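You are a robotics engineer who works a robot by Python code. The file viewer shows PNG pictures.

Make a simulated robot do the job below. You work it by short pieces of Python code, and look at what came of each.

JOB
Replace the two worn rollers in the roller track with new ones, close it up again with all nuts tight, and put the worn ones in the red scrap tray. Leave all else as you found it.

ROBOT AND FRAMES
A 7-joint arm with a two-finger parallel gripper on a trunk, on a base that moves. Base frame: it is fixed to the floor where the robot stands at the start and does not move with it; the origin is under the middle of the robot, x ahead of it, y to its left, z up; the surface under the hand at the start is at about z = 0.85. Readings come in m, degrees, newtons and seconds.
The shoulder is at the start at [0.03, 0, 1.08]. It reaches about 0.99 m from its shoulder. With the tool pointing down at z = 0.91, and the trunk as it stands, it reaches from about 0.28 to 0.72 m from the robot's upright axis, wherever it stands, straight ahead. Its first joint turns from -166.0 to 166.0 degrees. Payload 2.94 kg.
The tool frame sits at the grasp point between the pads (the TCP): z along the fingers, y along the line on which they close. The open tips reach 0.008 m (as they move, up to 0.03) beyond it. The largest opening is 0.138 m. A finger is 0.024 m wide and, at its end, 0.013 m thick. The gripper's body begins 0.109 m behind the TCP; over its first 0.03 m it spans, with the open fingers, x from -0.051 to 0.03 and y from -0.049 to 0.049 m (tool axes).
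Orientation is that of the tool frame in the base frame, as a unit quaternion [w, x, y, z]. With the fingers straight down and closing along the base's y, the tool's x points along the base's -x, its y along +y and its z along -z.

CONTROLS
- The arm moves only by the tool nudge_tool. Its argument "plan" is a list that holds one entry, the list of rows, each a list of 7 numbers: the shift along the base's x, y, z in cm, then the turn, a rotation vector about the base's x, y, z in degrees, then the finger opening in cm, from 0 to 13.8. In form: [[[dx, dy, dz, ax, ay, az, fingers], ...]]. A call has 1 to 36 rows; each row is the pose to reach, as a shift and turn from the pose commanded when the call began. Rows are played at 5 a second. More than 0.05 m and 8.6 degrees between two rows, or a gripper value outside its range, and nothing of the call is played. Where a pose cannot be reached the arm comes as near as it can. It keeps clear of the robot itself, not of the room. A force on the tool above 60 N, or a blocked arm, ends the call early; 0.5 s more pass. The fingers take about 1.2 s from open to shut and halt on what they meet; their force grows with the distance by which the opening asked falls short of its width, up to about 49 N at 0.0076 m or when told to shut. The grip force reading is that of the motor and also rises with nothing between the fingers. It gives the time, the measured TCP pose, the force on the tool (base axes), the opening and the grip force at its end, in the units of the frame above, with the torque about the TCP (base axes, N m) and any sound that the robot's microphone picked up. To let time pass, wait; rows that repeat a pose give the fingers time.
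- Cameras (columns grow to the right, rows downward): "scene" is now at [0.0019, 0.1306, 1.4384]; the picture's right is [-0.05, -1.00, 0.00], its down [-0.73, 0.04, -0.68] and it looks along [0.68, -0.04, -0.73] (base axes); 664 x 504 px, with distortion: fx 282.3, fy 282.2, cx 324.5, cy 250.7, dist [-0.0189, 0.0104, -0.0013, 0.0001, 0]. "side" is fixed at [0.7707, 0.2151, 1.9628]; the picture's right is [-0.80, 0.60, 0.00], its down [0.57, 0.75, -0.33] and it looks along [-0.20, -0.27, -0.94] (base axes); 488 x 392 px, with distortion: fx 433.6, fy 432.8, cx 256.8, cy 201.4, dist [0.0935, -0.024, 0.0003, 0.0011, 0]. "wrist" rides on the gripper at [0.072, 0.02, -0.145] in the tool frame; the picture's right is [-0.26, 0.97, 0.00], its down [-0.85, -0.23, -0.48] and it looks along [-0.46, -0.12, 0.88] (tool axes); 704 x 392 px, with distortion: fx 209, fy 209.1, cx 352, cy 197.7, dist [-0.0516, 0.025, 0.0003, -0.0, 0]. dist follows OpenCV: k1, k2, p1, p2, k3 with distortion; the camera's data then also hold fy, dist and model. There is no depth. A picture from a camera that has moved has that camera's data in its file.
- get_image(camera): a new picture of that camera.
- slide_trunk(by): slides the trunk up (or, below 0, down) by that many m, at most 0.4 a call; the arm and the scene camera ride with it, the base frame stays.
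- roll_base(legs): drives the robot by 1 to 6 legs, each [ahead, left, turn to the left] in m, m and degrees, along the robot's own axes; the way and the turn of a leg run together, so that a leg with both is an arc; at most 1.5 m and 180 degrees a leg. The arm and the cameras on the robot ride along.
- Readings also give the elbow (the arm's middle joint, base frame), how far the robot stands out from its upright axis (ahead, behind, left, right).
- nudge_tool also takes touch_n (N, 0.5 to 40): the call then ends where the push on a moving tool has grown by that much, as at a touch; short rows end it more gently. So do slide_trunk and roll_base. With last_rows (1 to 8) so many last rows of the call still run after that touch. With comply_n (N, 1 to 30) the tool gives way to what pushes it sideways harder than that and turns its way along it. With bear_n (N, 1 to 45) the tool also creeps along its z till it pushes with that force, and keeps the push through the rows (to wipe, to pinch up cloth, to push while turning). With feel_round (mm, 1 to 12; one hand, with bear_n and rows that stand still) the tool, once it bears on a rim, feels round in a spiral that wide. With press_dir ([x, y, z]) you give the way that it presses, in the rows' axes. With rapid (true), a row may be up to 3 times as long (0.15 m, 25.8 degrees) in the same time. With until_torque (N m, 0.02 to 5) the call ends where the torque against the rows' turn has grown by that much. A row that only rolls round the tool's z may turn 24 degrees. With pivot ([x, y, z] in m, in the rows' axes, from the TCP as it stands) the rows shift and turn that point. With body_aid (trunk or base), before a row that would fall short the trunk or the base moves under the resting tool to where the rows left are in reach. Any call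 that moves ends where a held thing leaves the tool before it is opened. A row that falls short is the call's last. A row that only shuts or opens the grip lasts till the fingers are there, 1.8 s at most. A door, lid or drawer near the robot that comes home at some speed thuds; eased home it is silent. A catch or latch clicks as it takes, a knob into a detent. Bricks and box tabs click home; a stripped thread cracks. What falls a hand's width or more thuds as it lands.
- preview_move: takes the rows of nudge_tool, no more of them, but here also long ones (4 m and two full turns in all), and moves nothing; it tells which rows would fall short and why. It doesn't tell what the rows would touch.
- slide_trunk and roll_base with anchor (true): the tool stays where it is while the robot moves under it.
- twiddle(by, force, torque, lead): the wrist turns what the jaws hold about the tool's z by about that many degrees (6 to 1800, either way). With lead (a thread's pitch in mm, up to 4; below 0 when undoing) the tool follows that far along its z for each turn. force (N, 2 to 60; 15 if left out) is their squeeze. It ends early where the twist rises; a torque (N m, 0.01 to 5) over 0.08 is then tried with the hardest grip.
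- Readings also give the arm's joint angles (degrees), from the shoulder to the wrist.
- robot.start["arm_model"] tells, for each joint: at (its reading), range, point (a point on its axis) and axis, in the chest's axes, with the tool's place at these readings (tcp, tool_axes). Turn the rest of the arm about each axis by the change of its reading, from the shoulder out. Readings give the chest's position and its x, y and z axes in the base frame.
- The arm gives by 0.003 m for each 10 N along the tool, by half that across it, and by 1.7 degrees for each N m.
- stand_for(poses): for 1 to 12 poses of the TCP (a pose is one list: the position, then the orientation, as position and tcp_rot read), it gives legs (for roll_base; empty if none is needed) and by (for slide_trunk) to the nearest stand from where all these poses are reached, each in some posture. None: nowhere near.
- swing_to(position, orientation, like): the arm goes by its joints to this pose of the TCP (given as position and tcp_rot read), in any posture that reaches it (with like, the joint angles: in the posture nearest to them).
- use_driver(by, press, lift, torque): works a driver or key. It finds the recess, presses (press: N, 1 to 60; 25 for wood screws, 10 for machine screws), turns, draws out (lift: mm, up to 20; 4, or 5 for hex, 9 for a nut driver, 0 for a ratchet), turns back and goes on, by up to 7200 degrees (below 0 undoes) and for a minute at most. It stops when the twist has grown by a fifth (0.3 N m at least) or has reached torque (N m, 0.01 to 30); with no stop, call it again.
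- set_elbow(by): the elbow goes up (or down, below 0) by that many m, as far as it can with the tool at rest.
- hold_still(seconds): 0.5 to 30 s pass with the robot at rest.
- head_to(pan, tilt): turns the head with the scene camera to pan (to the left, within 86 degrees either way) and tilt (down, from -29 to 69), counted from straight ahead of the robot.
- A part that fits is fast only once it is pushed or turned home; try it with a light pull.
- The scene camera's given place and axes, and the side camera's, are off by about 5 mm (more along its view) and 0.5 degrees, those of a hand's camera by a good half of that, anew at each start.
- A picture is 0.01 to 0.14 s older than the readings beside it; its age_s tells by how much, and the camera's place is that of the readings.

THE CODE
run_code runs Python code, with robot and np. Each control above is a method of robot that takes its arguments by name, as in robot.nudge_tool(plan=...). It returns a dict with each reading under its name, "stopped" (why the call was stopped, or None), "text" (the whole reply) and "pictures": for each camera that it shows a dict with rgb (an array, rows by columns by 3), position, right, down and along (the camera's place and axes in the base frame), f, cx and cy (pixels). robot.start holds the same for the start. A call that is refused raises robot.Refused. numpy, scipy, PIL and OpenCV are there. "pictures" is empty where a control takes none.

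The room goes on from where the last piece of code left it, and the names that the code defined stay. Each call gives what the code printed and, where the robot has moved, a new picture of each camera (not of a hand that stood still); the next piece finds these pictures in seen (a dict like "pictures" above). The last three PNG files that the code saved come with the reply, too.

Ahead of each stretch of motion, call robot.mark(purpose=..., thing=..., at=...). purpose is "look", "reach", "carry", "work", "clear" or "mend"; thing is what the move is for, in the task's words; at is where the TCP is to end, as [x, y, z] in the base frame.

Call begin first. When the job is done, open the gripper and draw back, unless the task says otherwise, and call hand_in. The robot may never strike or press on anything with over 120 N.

Request:
begin()

```text
The code runs in /workdir/runs/start0.
t: 0.0
position: [0.3625, 0.2375, 1.0719]
tcp_rot: [0.0, 0.001, 1.0, 0.0]
ft_force: [-0.3, 1.1, -0.3]
moment: [0.02, 0.0, -0.03]
width: 0.138
gripper_force: 0.0
joint angles: [0.6, 6.9, 39.3, 105.2, -4.6, 69.6, 40.1]
elbow: [0.1009, 0.0193, 1.436]
trunk travel left (down, up): [-0.3, 0.154]
robot x, y, heading: [-0.0028, -0.0008, -0.2]
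stands out: [0.412, 0.283, 0.331, 0.283]
chest position: [-0.001, 0.0006, 1.0798]
chest axes: [[1.0, 0.0, 0.0], [0.0, 1.0, 0.0], [0.0, 0.0, 1.0]]
head pan, tilt: [-3.1, 47.0]
at 0 s; pictures: scene, wrist, side
```

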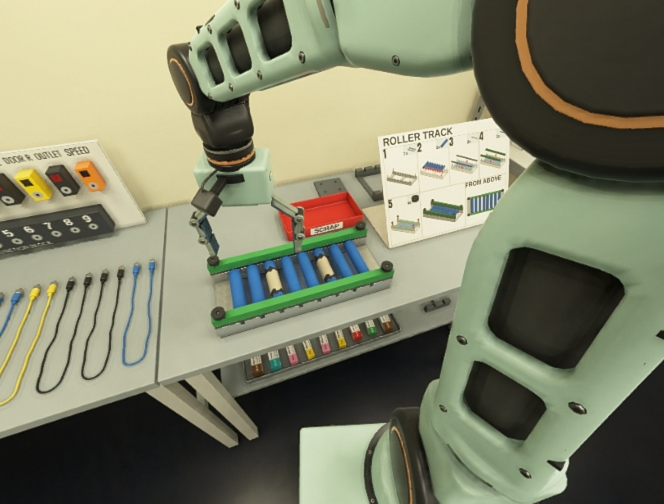

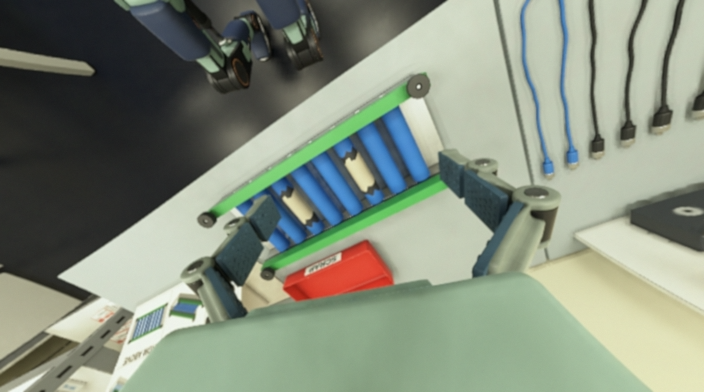

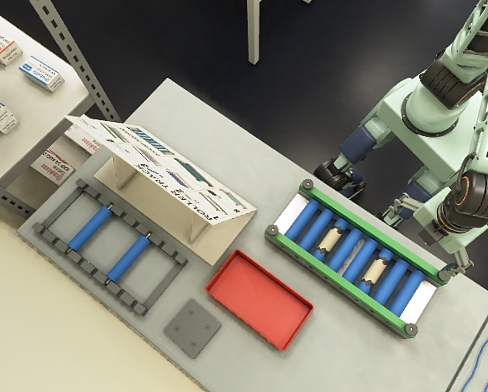

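```python
import numpy as np, cv2
from PIL import Image
S=robot.start
print(S.keys())
print(S['text'])
for k,p in S['pictures'].items():
    print(k,{a:(b if a!='rgb' else b.shape) for a,b in p.items()})
def crop(p,x0,y0,x1,y1,s,name):
    im=p['rgb'] if isinstance(p,dict) else p
    c=cv2.resize(np.ascontiguousarray(im[y0:y1,x0:x1]),None,fx=s,fy=s,interpolation=cv2.INTER_CUBIC)
    Image.fromarray(c).save(name)
P=S['pictures']
crop(P['scene'],370,110,530,260,7,'a.png')
crop(P['scene'],190,165,420,345,5,'b.png')
crop(P['side'],10,100,488,392,3,'c.png')
print(S['arm_model'])
```

```text
dict_keys(['stopped', 'text', 't', 'position', 'tcp_rot', 'ft_force', 'moment', 'width', 'gripper_force', 'joint angles', 'elbow', 'trunk travel left (down, up)', 'robot x, y, heading', 'stands out', 'chest position', 'chest axes', 'head pan, tilt', 'pictures', 'arm_model'])
t: 0.0
position: [0.3625, 0.2375, 1.0719]
tcp_rot: [0.0, 0.001, 1.0, 0.0]
ft_force: [-0.3, 1.1, -0.3]
moment: [0.02, 0.0, -0.03]
width: 0.138
gripper_force: 0.0
joint angles: [0.6, 6.9, 39.3, 105.2, -4.6, 69.6, 40.1]
elbow: [0.1009, 0.0193, 1.436]
trunk travel left (down, up): [-0.3, 0.154]
robot x, y, heading: [-0.0028, -0.0008, -0.2]
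stands out: [0.412, 0.283, 0.331, 0.283]
chest position: [-0.001, 0.0006, 1.0798]
chest axes: [[1.0, 0.0, 0.0], [0.0, 1.0, 0.0], [0.0, 0.0, 1.0]]
head pan, tilt: [-3.1, 47.0]
scene {'position': array([0.0019, 0.1306, 1.4384]), 'right': array([-0.0533, -0.9986,  0.    ]), 'down': array([-0.7305,  0.039 , -0.6818]), 'along': array([ 0.6808, -0.0363, -0.7315]), 'f': 282.3, 'cx': 324.5, 'cy': 250.7, 'fy': 282.2, 'dist': array([-0.0189,  0.0104, -0.0013,  0.0001,  0.    ]), 'model': 'radial', 'age_s': 0.099, 'rgb': (504, 664, 3)}
wrist {'position': array([0.2894, 0.257 , 1.2161]), 'right': array([2.623e-01, 9.650e-01, 5.000e-04]), 'down': array([ 0.8489, -0.2311,  0.4754]), 'along': array([ 0.4589, -0.1242, -0.8798]), 'f': 209.0, 'cx': 352.0, 'cy': 197.7, 'fy': 209.1, 'dist': array([-0.0516,  0.025 ,  0.0003, -0.    ,  0.    ]), 'model': 'radial', 'age_s': 0.108, 'rgb': (392, 704, 3)}
side {'position': array([0.7707, 0.2151, 1.9628]), 'right': array([-0.7981,  0.6025,  0.    ]), 'down': array([ 0.5677,  0.752 , -0.3349]), 'along': array([-0.2018, -0.2673, -0.9422]), 'f': 433.6, 'cx': 256.8, 'cy': 201.4, 'fy': 432.8, 'dist': array([ 0.0935, -0.024 ,  0.0003,  0.0011,  0.    ]), 'model': 'radial', 'age_s': 0.098, 'rgb': (392, 488, 3)}
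{'at': [0.64, 6.87, 39.35, 105.17, -4.64, 69.56, 40.12], 'range': [[-164.0, 164.0], [-84.0, 118.0], [-147.0, 147.0], [2.0, 147.0], [-164.0, 164.0], [-115.0, 115.0], [-172.0, 172.0]], 'point': [[0.03, 0.0, -0.14], [0.03, 0.0, 0.0], [0.0429, -0.0001, 0.1072], [0.0996, 0.0209, 0.3543], [0.1907, 0.0941, 0.3471], [0.3612, 0.2378, 0.264], [0.3612, 0.2378, 0.194]], 'axis': [[0.0, 0.0, -1.0], [0.0113, 0.9999, 0.0], [0.1196, -0.0013, 0.9928], [-0.6207, 0.7804, 0.0758], [0.7166, 0.6039, -0.3491], [-0.6444, 0.7647, 0.0], [0.0001, 0.0001, -1.0]], 'slides': [False, False, False, False, False, False, False], 'tcp': [0.3613, 0.2378, -0.008], 'tool_axes': [[-1.0, 0.0001, -0.0001], [0.0001, 1.0, 0.0001], [0.0001, 0.0001, -1.0]]}
at 0 s; pictures: a.png, b.png, c.png
```

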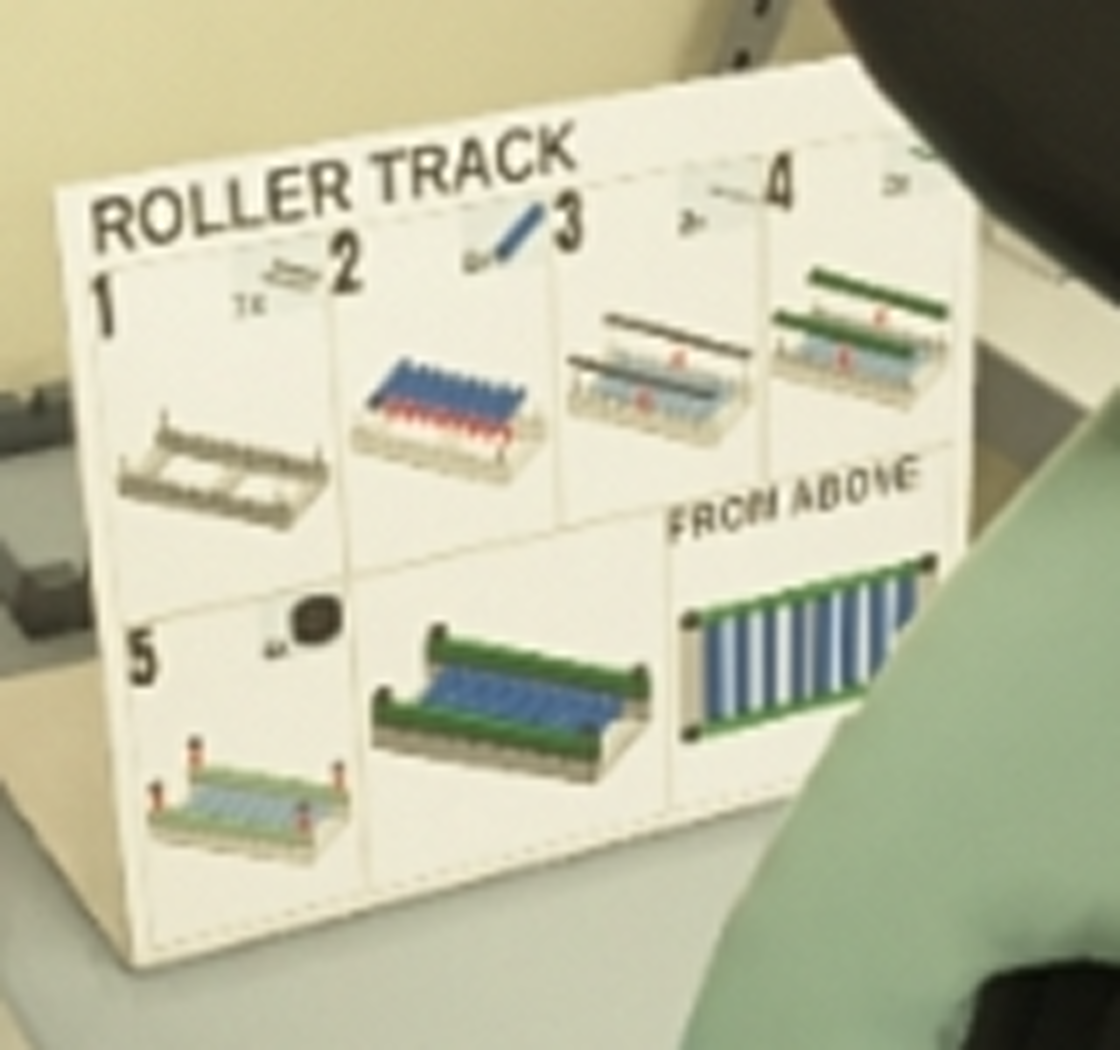

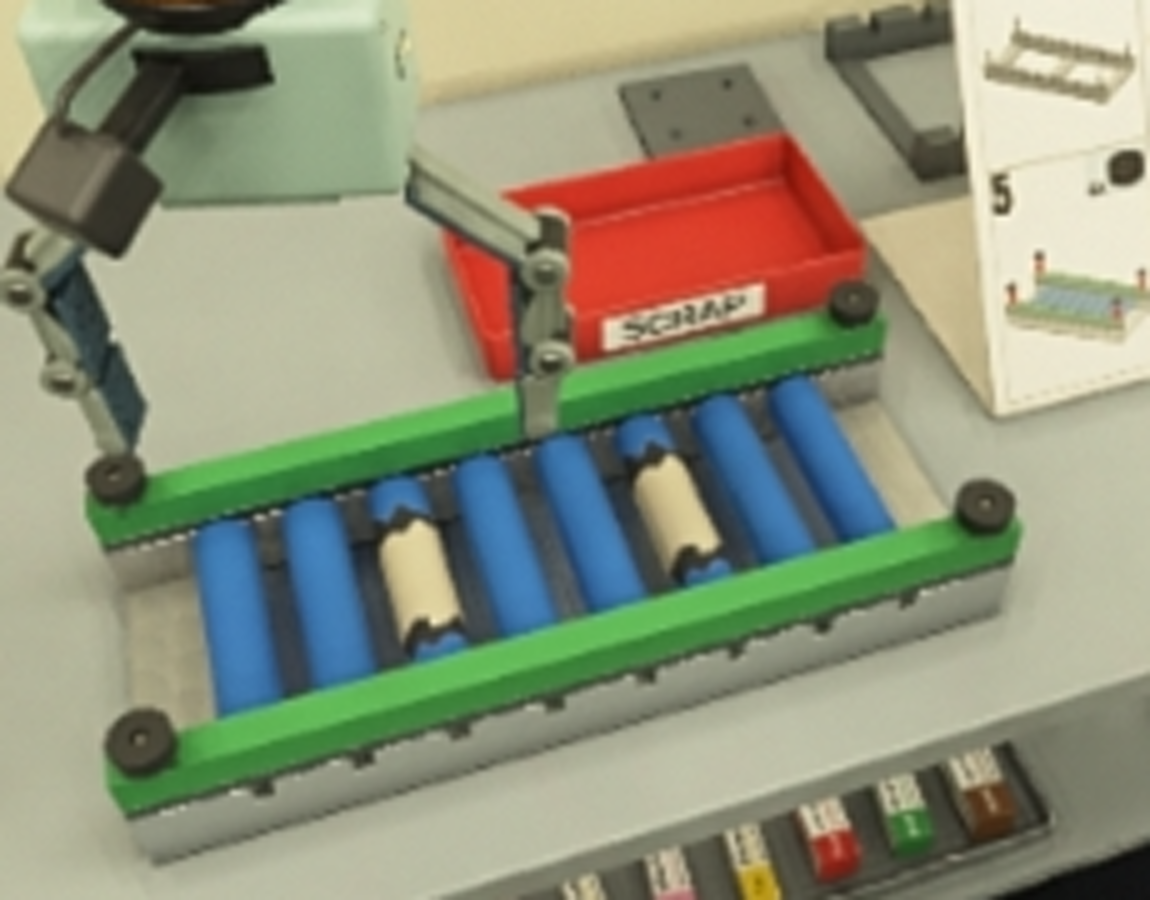

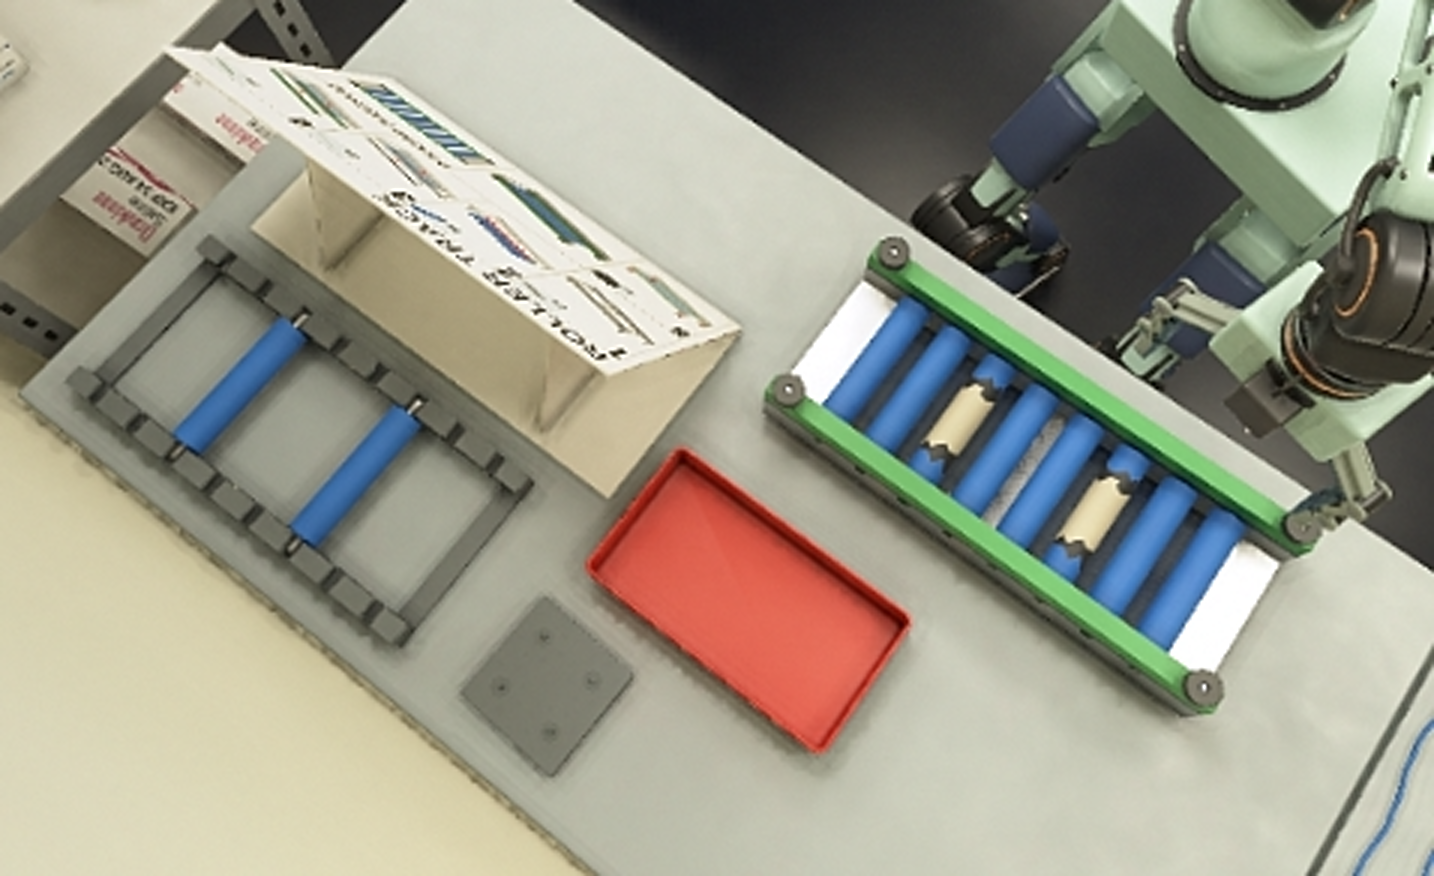

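```python
from scipy.spatial.transform import Rotation as Rot
def K(p): return np.array([[p['f'],0,p['cx']],[0,p['fy'],p['cy']],[0,0,1.]])
def Rm(p): 
    R=np.array([p['right'],p['down'],p['along']],float)
    u,s,vt=np.linalg.svd(R); return u@vt
def ray(p,uv):
    n=cv2.undistortPointsIter(np.array(uv,float).reshape(-1,1,2),K(p),np.array(p['dist'],float),None,None,(cv2.TERM_CRITERIA_COUNT|cv2.TERM_CRITERIA_EPS,100,1e-10)).reshape(-1,2)
    d=np.c_[n,np.ones(len(n))]@Rm(p)
    d/=np.linalg.norm(d,axis=1)[:,None]
    return d
def onz(p,uv,z):
    d=ray(p,uv); o=np.array(p['position'])
    r=o+d*((z-o[2])/d[:,2])[:,None]
    return r[0] if np.ndim(uv)==1 else r
def proj(p,X):
    X=np.array(X,float); one=X.ndim==1
    c=(X.reshape(-1,3)-p['position'])@Rm(p).T
    uv,_=cv2.projectPoints(c,np.zeros(3),np.zeros(3),K(p),np.array(p['dist'],float))
    uv=uv.reshape(-1,2)
    return uv[0] if one else uv
def tri(obs):
    A=np.zeros((3,3));b=np.zeros(3)
    for p,uv in obs:
        d=ray(p,uv)[0];M=np.eye(3)-np.outer(d,d);A+=M;b+=M@p['position']
    X=np.linalg.solve(A,b)
    return X,[np.round(proj(p,X)-uv,1) for p,uv in obs]
def getp(cam):
    r=robot.get_image(camera=cam); return r['pictures'][cam]
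def avg(cam,n=6):
    ps=[getp(cam) for i in range(n)]
    p=dict(ps[-1]); p['rgb']=np.mean([q['rgb'].astype(float) for q in ps],0).round().astype(np.uint8); return p
def gcrop(p,x0,y0,x1,y1,s,name,pts=None,step=10,gam=1.0):
    im=p['rgb'][y0:y1,x0:x1]
    if gam!=1: im=(255*(im/255.)**gam).astype(np.uint8)
    c=cv2.resize(np.ascontiguousarray(im),None,fx=s,fy=s,interpolation=cv2.INTER_CUBIC)
    for x in range((x0//step+1)*step,x1,step):
        X=int((x-x0+.5)*s); cv2.line(c,(X,0),(X,8),(255,0,255),1); cv2.putText(c,str(x),(X-12,20),0,.4,(255,0,255),1)
    for y in range((y0//step+1)*step,y1,step):
        Y=int((y-y0+.5)*s); cv2.line(c,(0,Y),(8,Y),(255,0,255),1); cv2.putText(c,str(y),(10,Y+4),0,.4,(255,0,255),1)
    if pts is not None:
        for u,v in pts:
            cv2.drawMarker(c,(int((u-x0+.5)*s),int((v-y0+.5)*s)),(255,0,255),cv2.MARKER_CROSS,9,1)
    Image.fromarray(c).save(name)
A0={c:avg(c,8) for c in ['scene','side','wrist']}
gcrop(A0['scene'],195,210,405,345,7,'a.png')
gcrop(A0['side'],255,170,460,350,7,'b.png')
gcrop(A0['wrist'],185,60,465,300,5,'c.png')
```

```text
at 0 s; pictures: a.png, b.png, c.png
```

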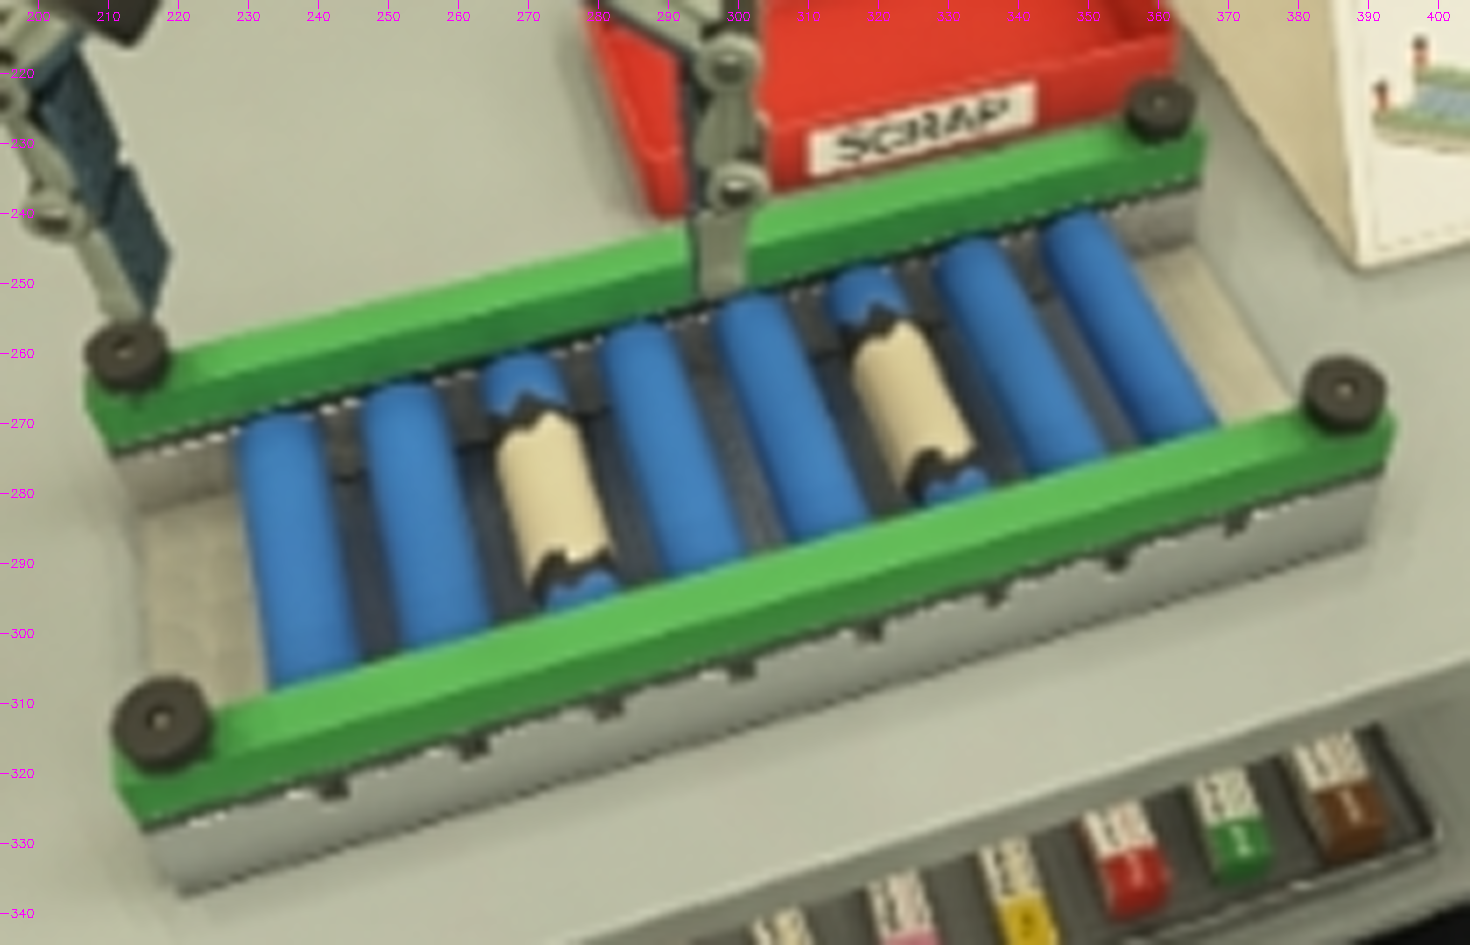

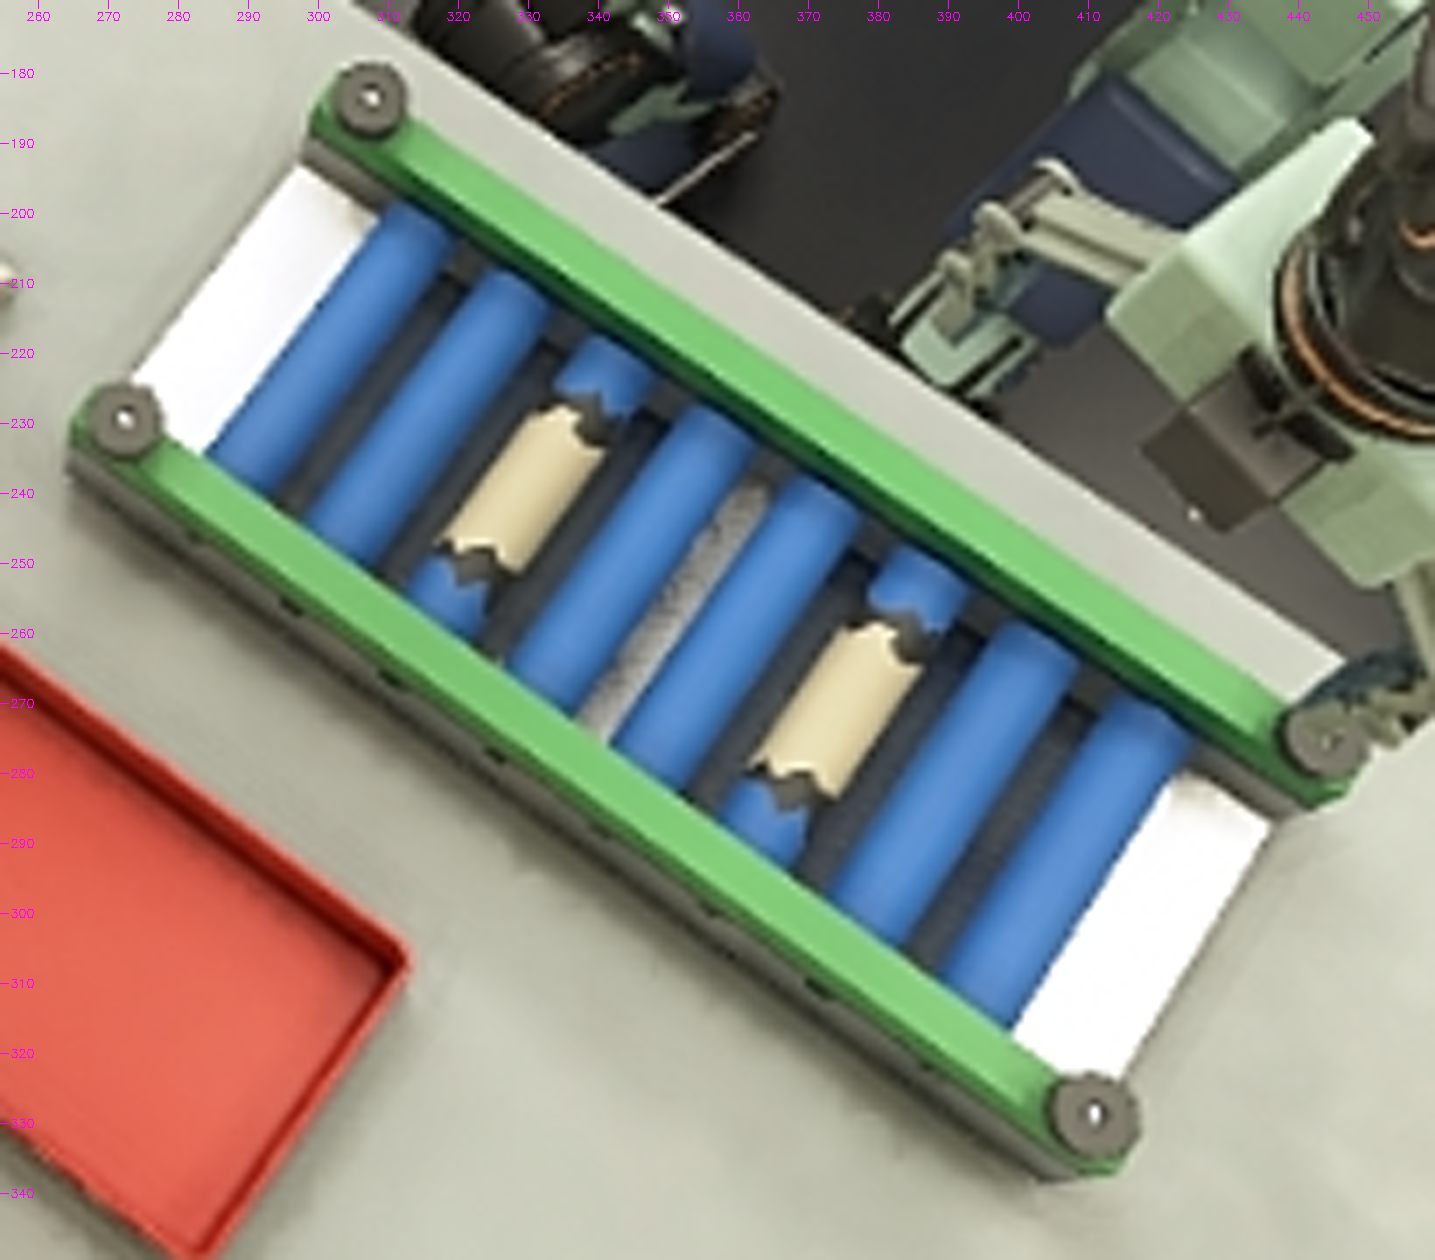

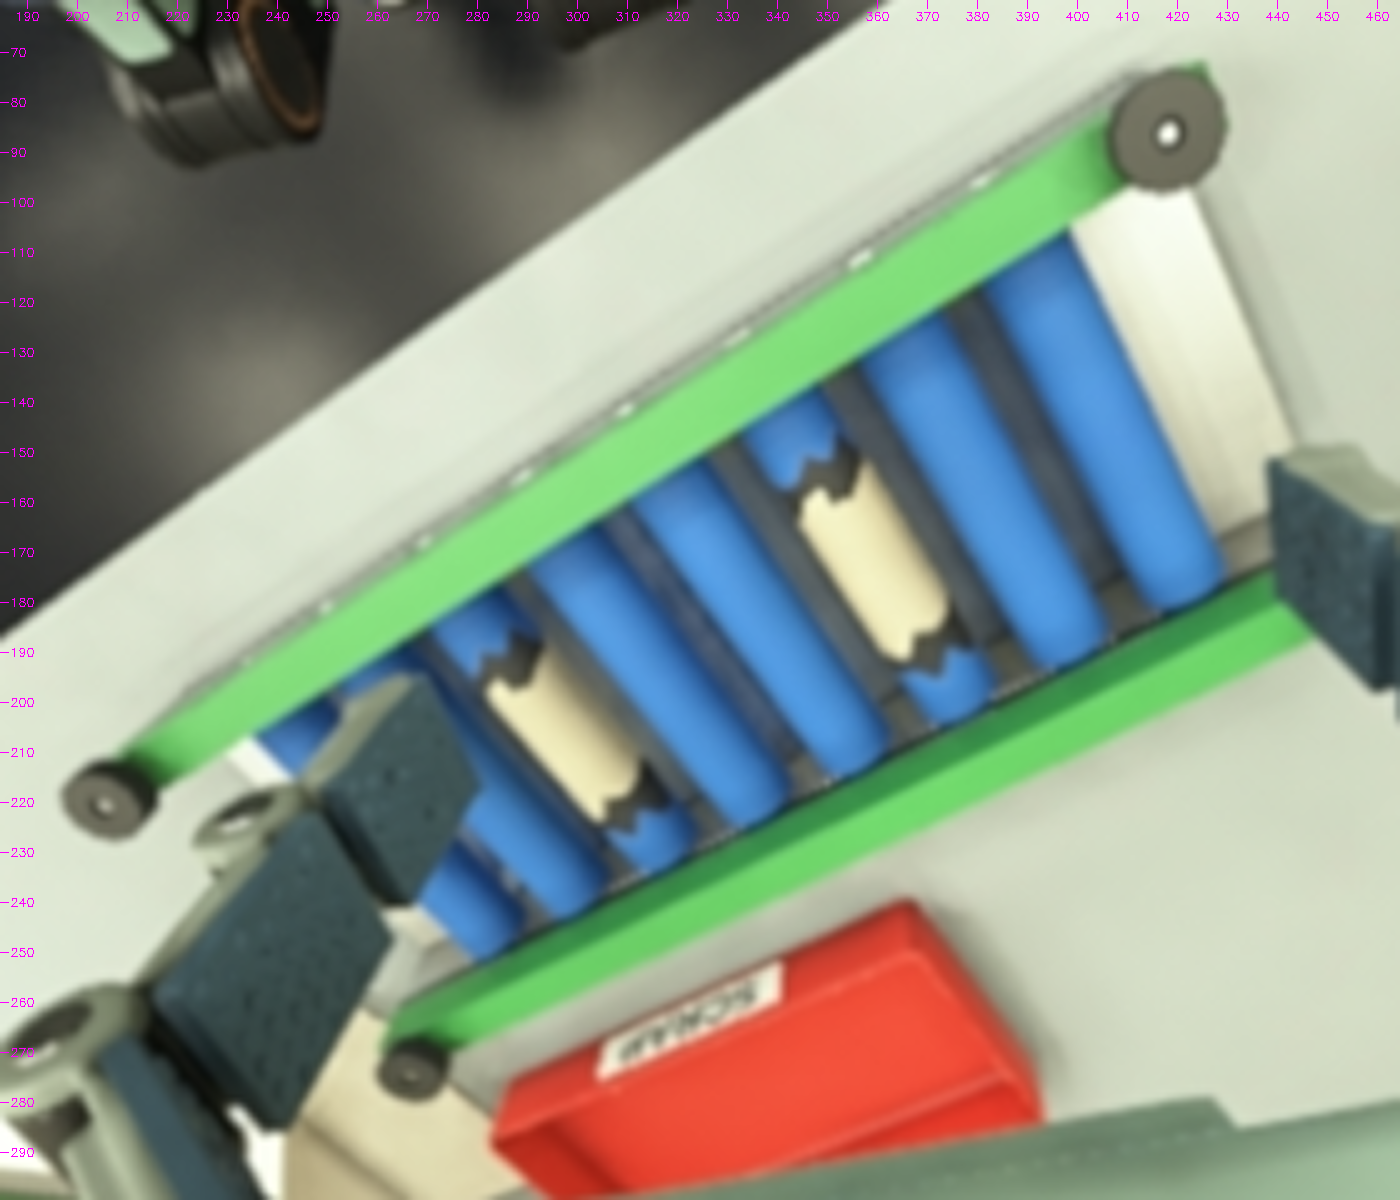

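```python
sc,sd,wr=A0['scene'],A0['side'],A0['wrist']
nutobs={'NL':[(sc,(217.5,312.2)),(sd,(444.1,275.4)),(wr,(418.1,86.1))],
'NR':[(sc,(386.6,265.2)),(sd,(307.6,183.5)),(wr,(205.5,220.5))],
'FL':[(sc,(212.4,259.6)),(sd,(410.9,328.4))],
'FR':[(sc,(360.2,224.2)),(sd,(272.4,229.4)),(wr,(266.9,274.3))]}
N={}
for k,o in nutobs.items():
    X,e=tri(o);N[k]=X;print(k,X.round(4),e)
for a,b in [('NL','NR'),('FL','FR'),('NL','FL'),('NR','FR')]:
    d=N[b]-N[a];print(a,b,np.linalg.norm(d),np.degrees(np.arctan2(d[1],d[0])))
gcrop(sd,150,240,320,375,8,'a.png')
gcrop(sd,20,165,200,325,8,'b.png')
gcrop(sc,270,150,400,250,10,'c.png')
```

```text
NL [0.3113 0.3332 0.9334] [array([-0.4,  0.4]), array([ 0.5, -0. ]), array([-0.9,  1.6])]
NR [ 0.4174 -0.0369  0.9304] [array([-0.1,  1. ]), array([0. , 0.6]), array([-1.3,  1.3])]
FL [0.4569 0.3732 0.9335] [array([ 0.2, -0. ]), array([0.2, 0.1])]
FR [0.5639 0.0051 0.9296] [array([-0.3,  1. ]), array([0. , 0.6]), array([-1.1,  1.5])]
NL NR 0.38501771637436305 -74.00176807460007
FL FR 0.3833454933547334 -73.79507584965722
NL FL 0.1510048746388094 15.388365194815037
NR FR 0.1523814159949087 16.027044827180003
at 0 s; pictures: a.png, b.png, c.png
```

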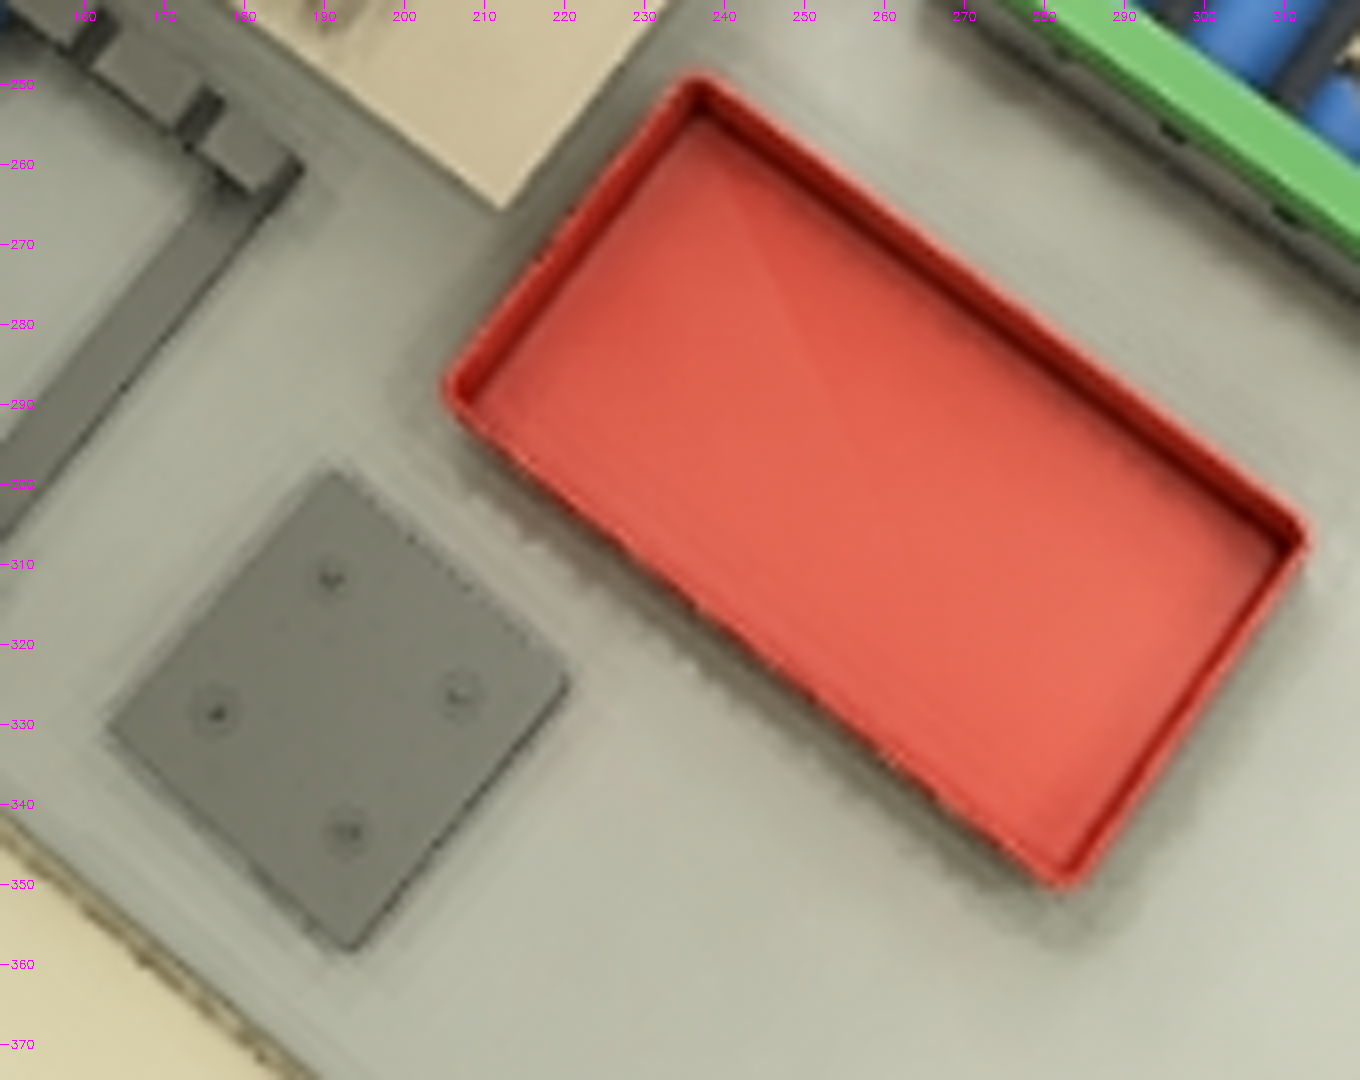

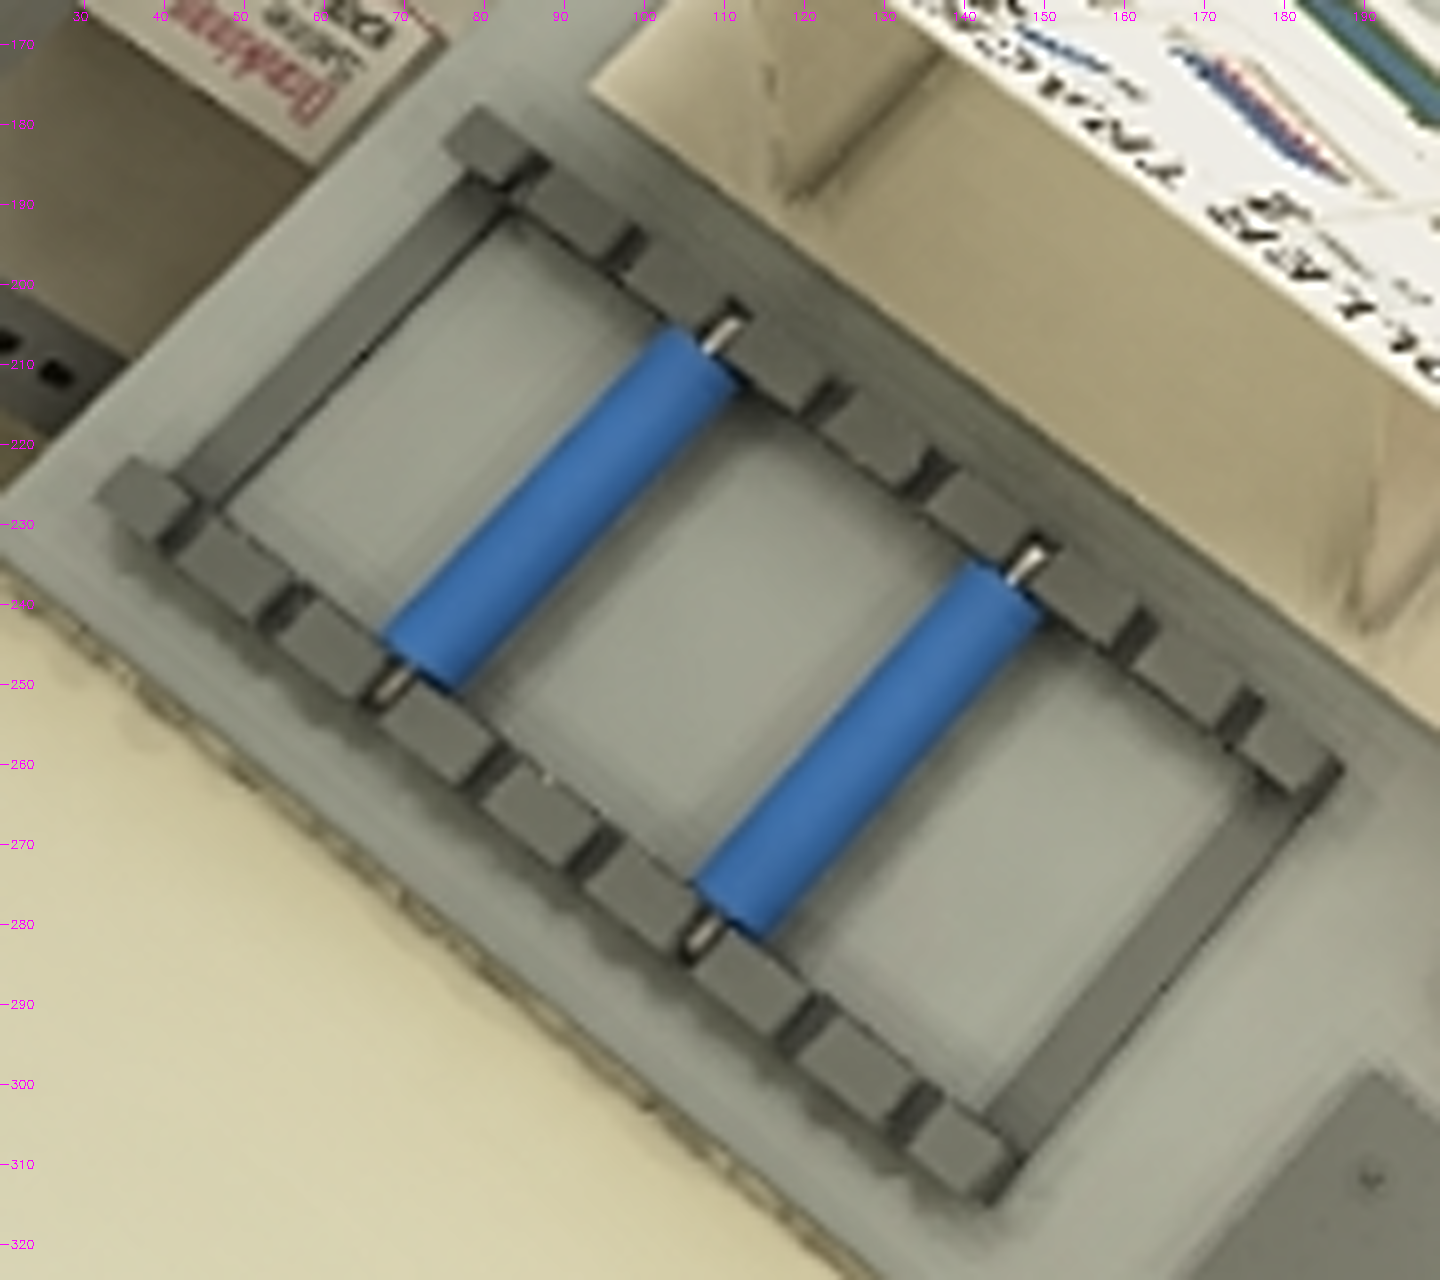

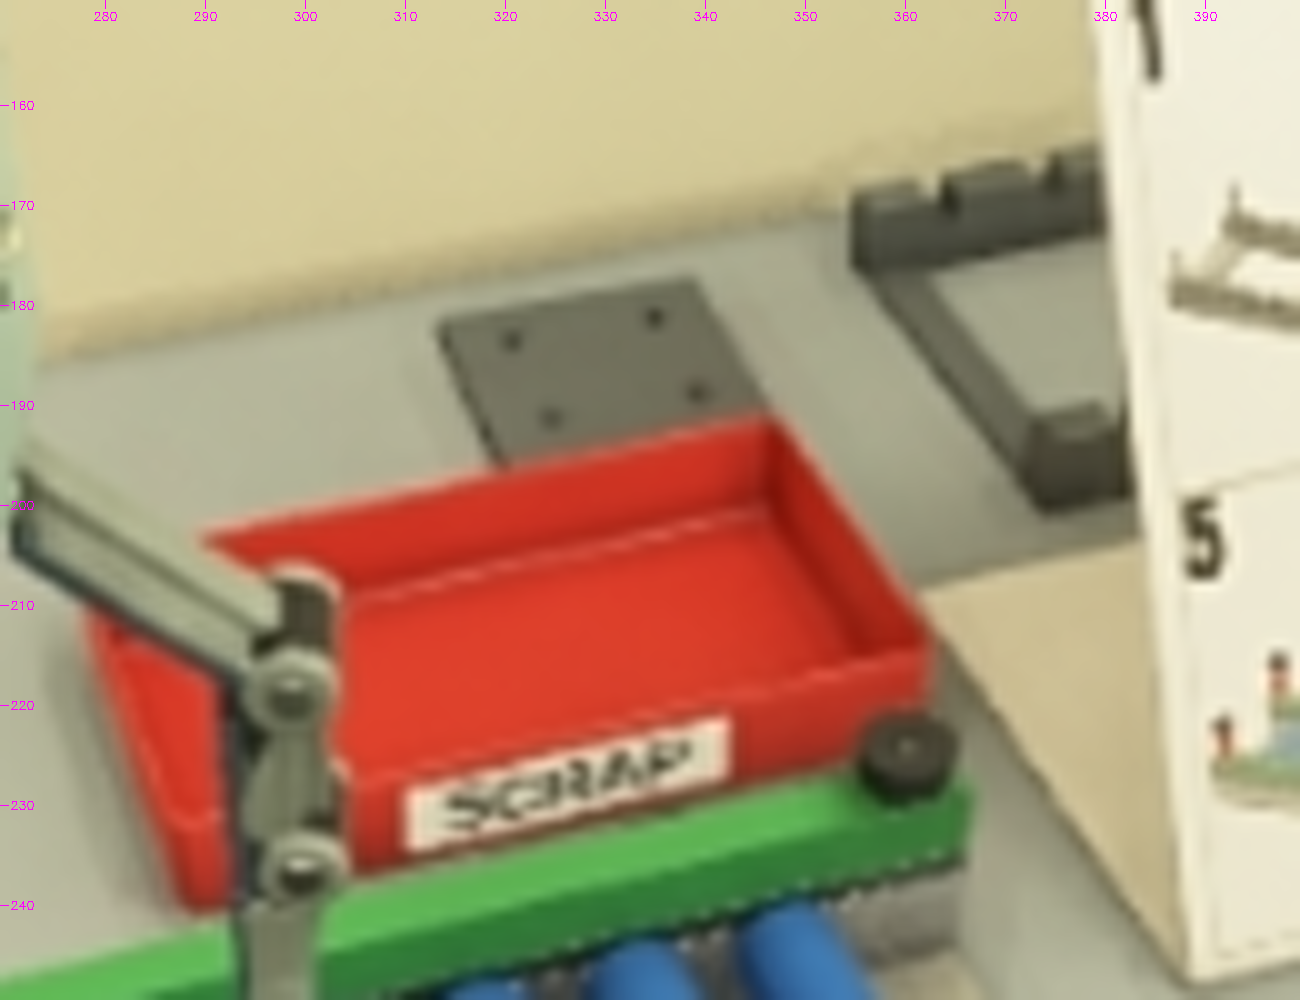

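```python
oth={'peg_nr':[(sc,(338.9,188.7)),(sd,(190.6,311.5))],
'peg_nl':[(sc,(324.4,191.1)),(sd,(206.6,326.2))],
'peg_fl':[(sc,(320.5,183.4)),(sd,(192.8,343.3))],
'peg_fr':[(sc,(334.8,181.1)),(sd,(176.6,328.3))],
'plate_fl':[(sc,(313.2,181.7)),(sd,(193,358.3))],
'plate_fr':[(sc,(338.7,177)),(sd,(162.5,330))],
'tray_fr':[(sc,(347.3,190.7)),(sd,(204.5,288))],
'tray_nr':[(sc,(362.5,214)),(sd,(236.5,248))],
'tray_nl':[(sc,(287,231.7)),(sd,(313,306.5))],
'sheet_bl':[(sc,(389,247.7)),(sd,(256.5,210))],
'sheet_tl':[(sc,(377.5,136)),(sd,(212,225))],
'sheet_base_fl':[(sc,(361,208.5)),(sd,(211.7,265.5))],
'rack_nl_bot':[(sc,(373.5,200.5)),(sd,(187.3,260.5))],
'rack_fl_top':[(sc,(354.5,168.5)),(sd,(141,313.3))],
}
O={}
for k,o in oth.items():
    X,e=tri(o);O[k]=X;print(k,X.round(4),e)
def ortho(p,z,xr,yr,res,name=None,grid=0.05):
    xs=np.arange(xr[1],xr[0],-res);ys=np.arange(yr[1],yr[0],-res)
    Xg,Yg=np.meshgrid(xs,ys,indexing='ij')
    uv=proj(p,np.c_[Xg.ravel(),Yg.ravel(),np.full(Xg.size,z)]).reshape(*Xg.shape,2).astype(np.float32)
    im=cv2.remap(p['rgb'],uv[...,0],uv[...,1],cv2.INTER_CUBIC)
    for x in np.arange(np.ceil(xr[0]/grid)*grid,xr[1],grid):
        r=int((xr[1]-x)/res);cv2.line(im,(0,r),(12,r),(255,0,255),1);cv2.putText(im,'%.2f'%x,(14,r+4),0,.4,(255,0,255),1)
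    for y in np.arange(np.ceil(yr[0]/grid)*grid,yr[1],grid):
        c=int((yr[1]-y)/res);cv2.line(im,(c,0),(c,12),(255,0,255),1);cv2.putText(im,'%.2f'%y,(c-14,24),0,.4,(255,0,255),1)
    if name: Image.fromarray(im).save(name)
    return im
ortho(sd,0.855,(0.15,1.1),(-0.65,0.7),0.001,'a.png')
ortho(sc,0.855,(0.15,1.1),(-0.65,0.7),0.001,'b.png')
```

```text
peg_nr [0.8379 0.0343 0.8586] [array([ 0.2, -0. ]), array([0.2, 0.3])]
peg_nl [0.8262 0.0864 0.8586] [array([ 0.2, -0. ]), array([0.1, 0.2])]
peg_fl [0.8746 0.0982 0.8583] [array([ 0.1, -0. ]), array([0.1, 0.1])]
peg_fr [0.8867 0.0457 0.8582] [array([ 0., -0.]), array([0., 0.])]
plate_fl [0.8932 0.125  0.8541] [array([-0.1,  0. ]), array([-0.1, -0.2])]
plate_fr [0.9159 0.0284 0.8563] [array([ 0.1, -0. ]), array([0.1, 0.2])]
tray_fr [0.7782 0.0135 0.891 ] [array([ 0., -0.]), array([0. , 0.1])]
tray_nr [ 0.6573 -0.0198  0.8903] [array([ 0.1, -0. ]), array([0.1, 0.1])]
tray_nl [0.5945 0.206  0.8872] [array([-0.,  0.]), array([-0., -0.])]
sheet_bl [ 0.5483 -0.0821  0.853 ] [array([-0.5,  0.1]), array([-0.3, -0.5])]
sheet_tl [ 0.6925 -0.0402  1.1145] [array([-0.2,  0. ]), array([-0.1, -0.2])]
sheet_base_fl [ 0.7313 -0.0294  0.8521] [array([ 0.1, -0. ]), array([0.1, 0.2])]
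rack_nl_bot [ 0.774  -0.0786  0.8507] [array([ 0.1, -0. ]), array([0.1, 0.1])]
rack_fl_top [ 0.933  -0.0312  0.8798] [array([ 0.1, -0. ]), array([0.1, 0.2])]
at 0 s; pictures: a.png, b.png
```

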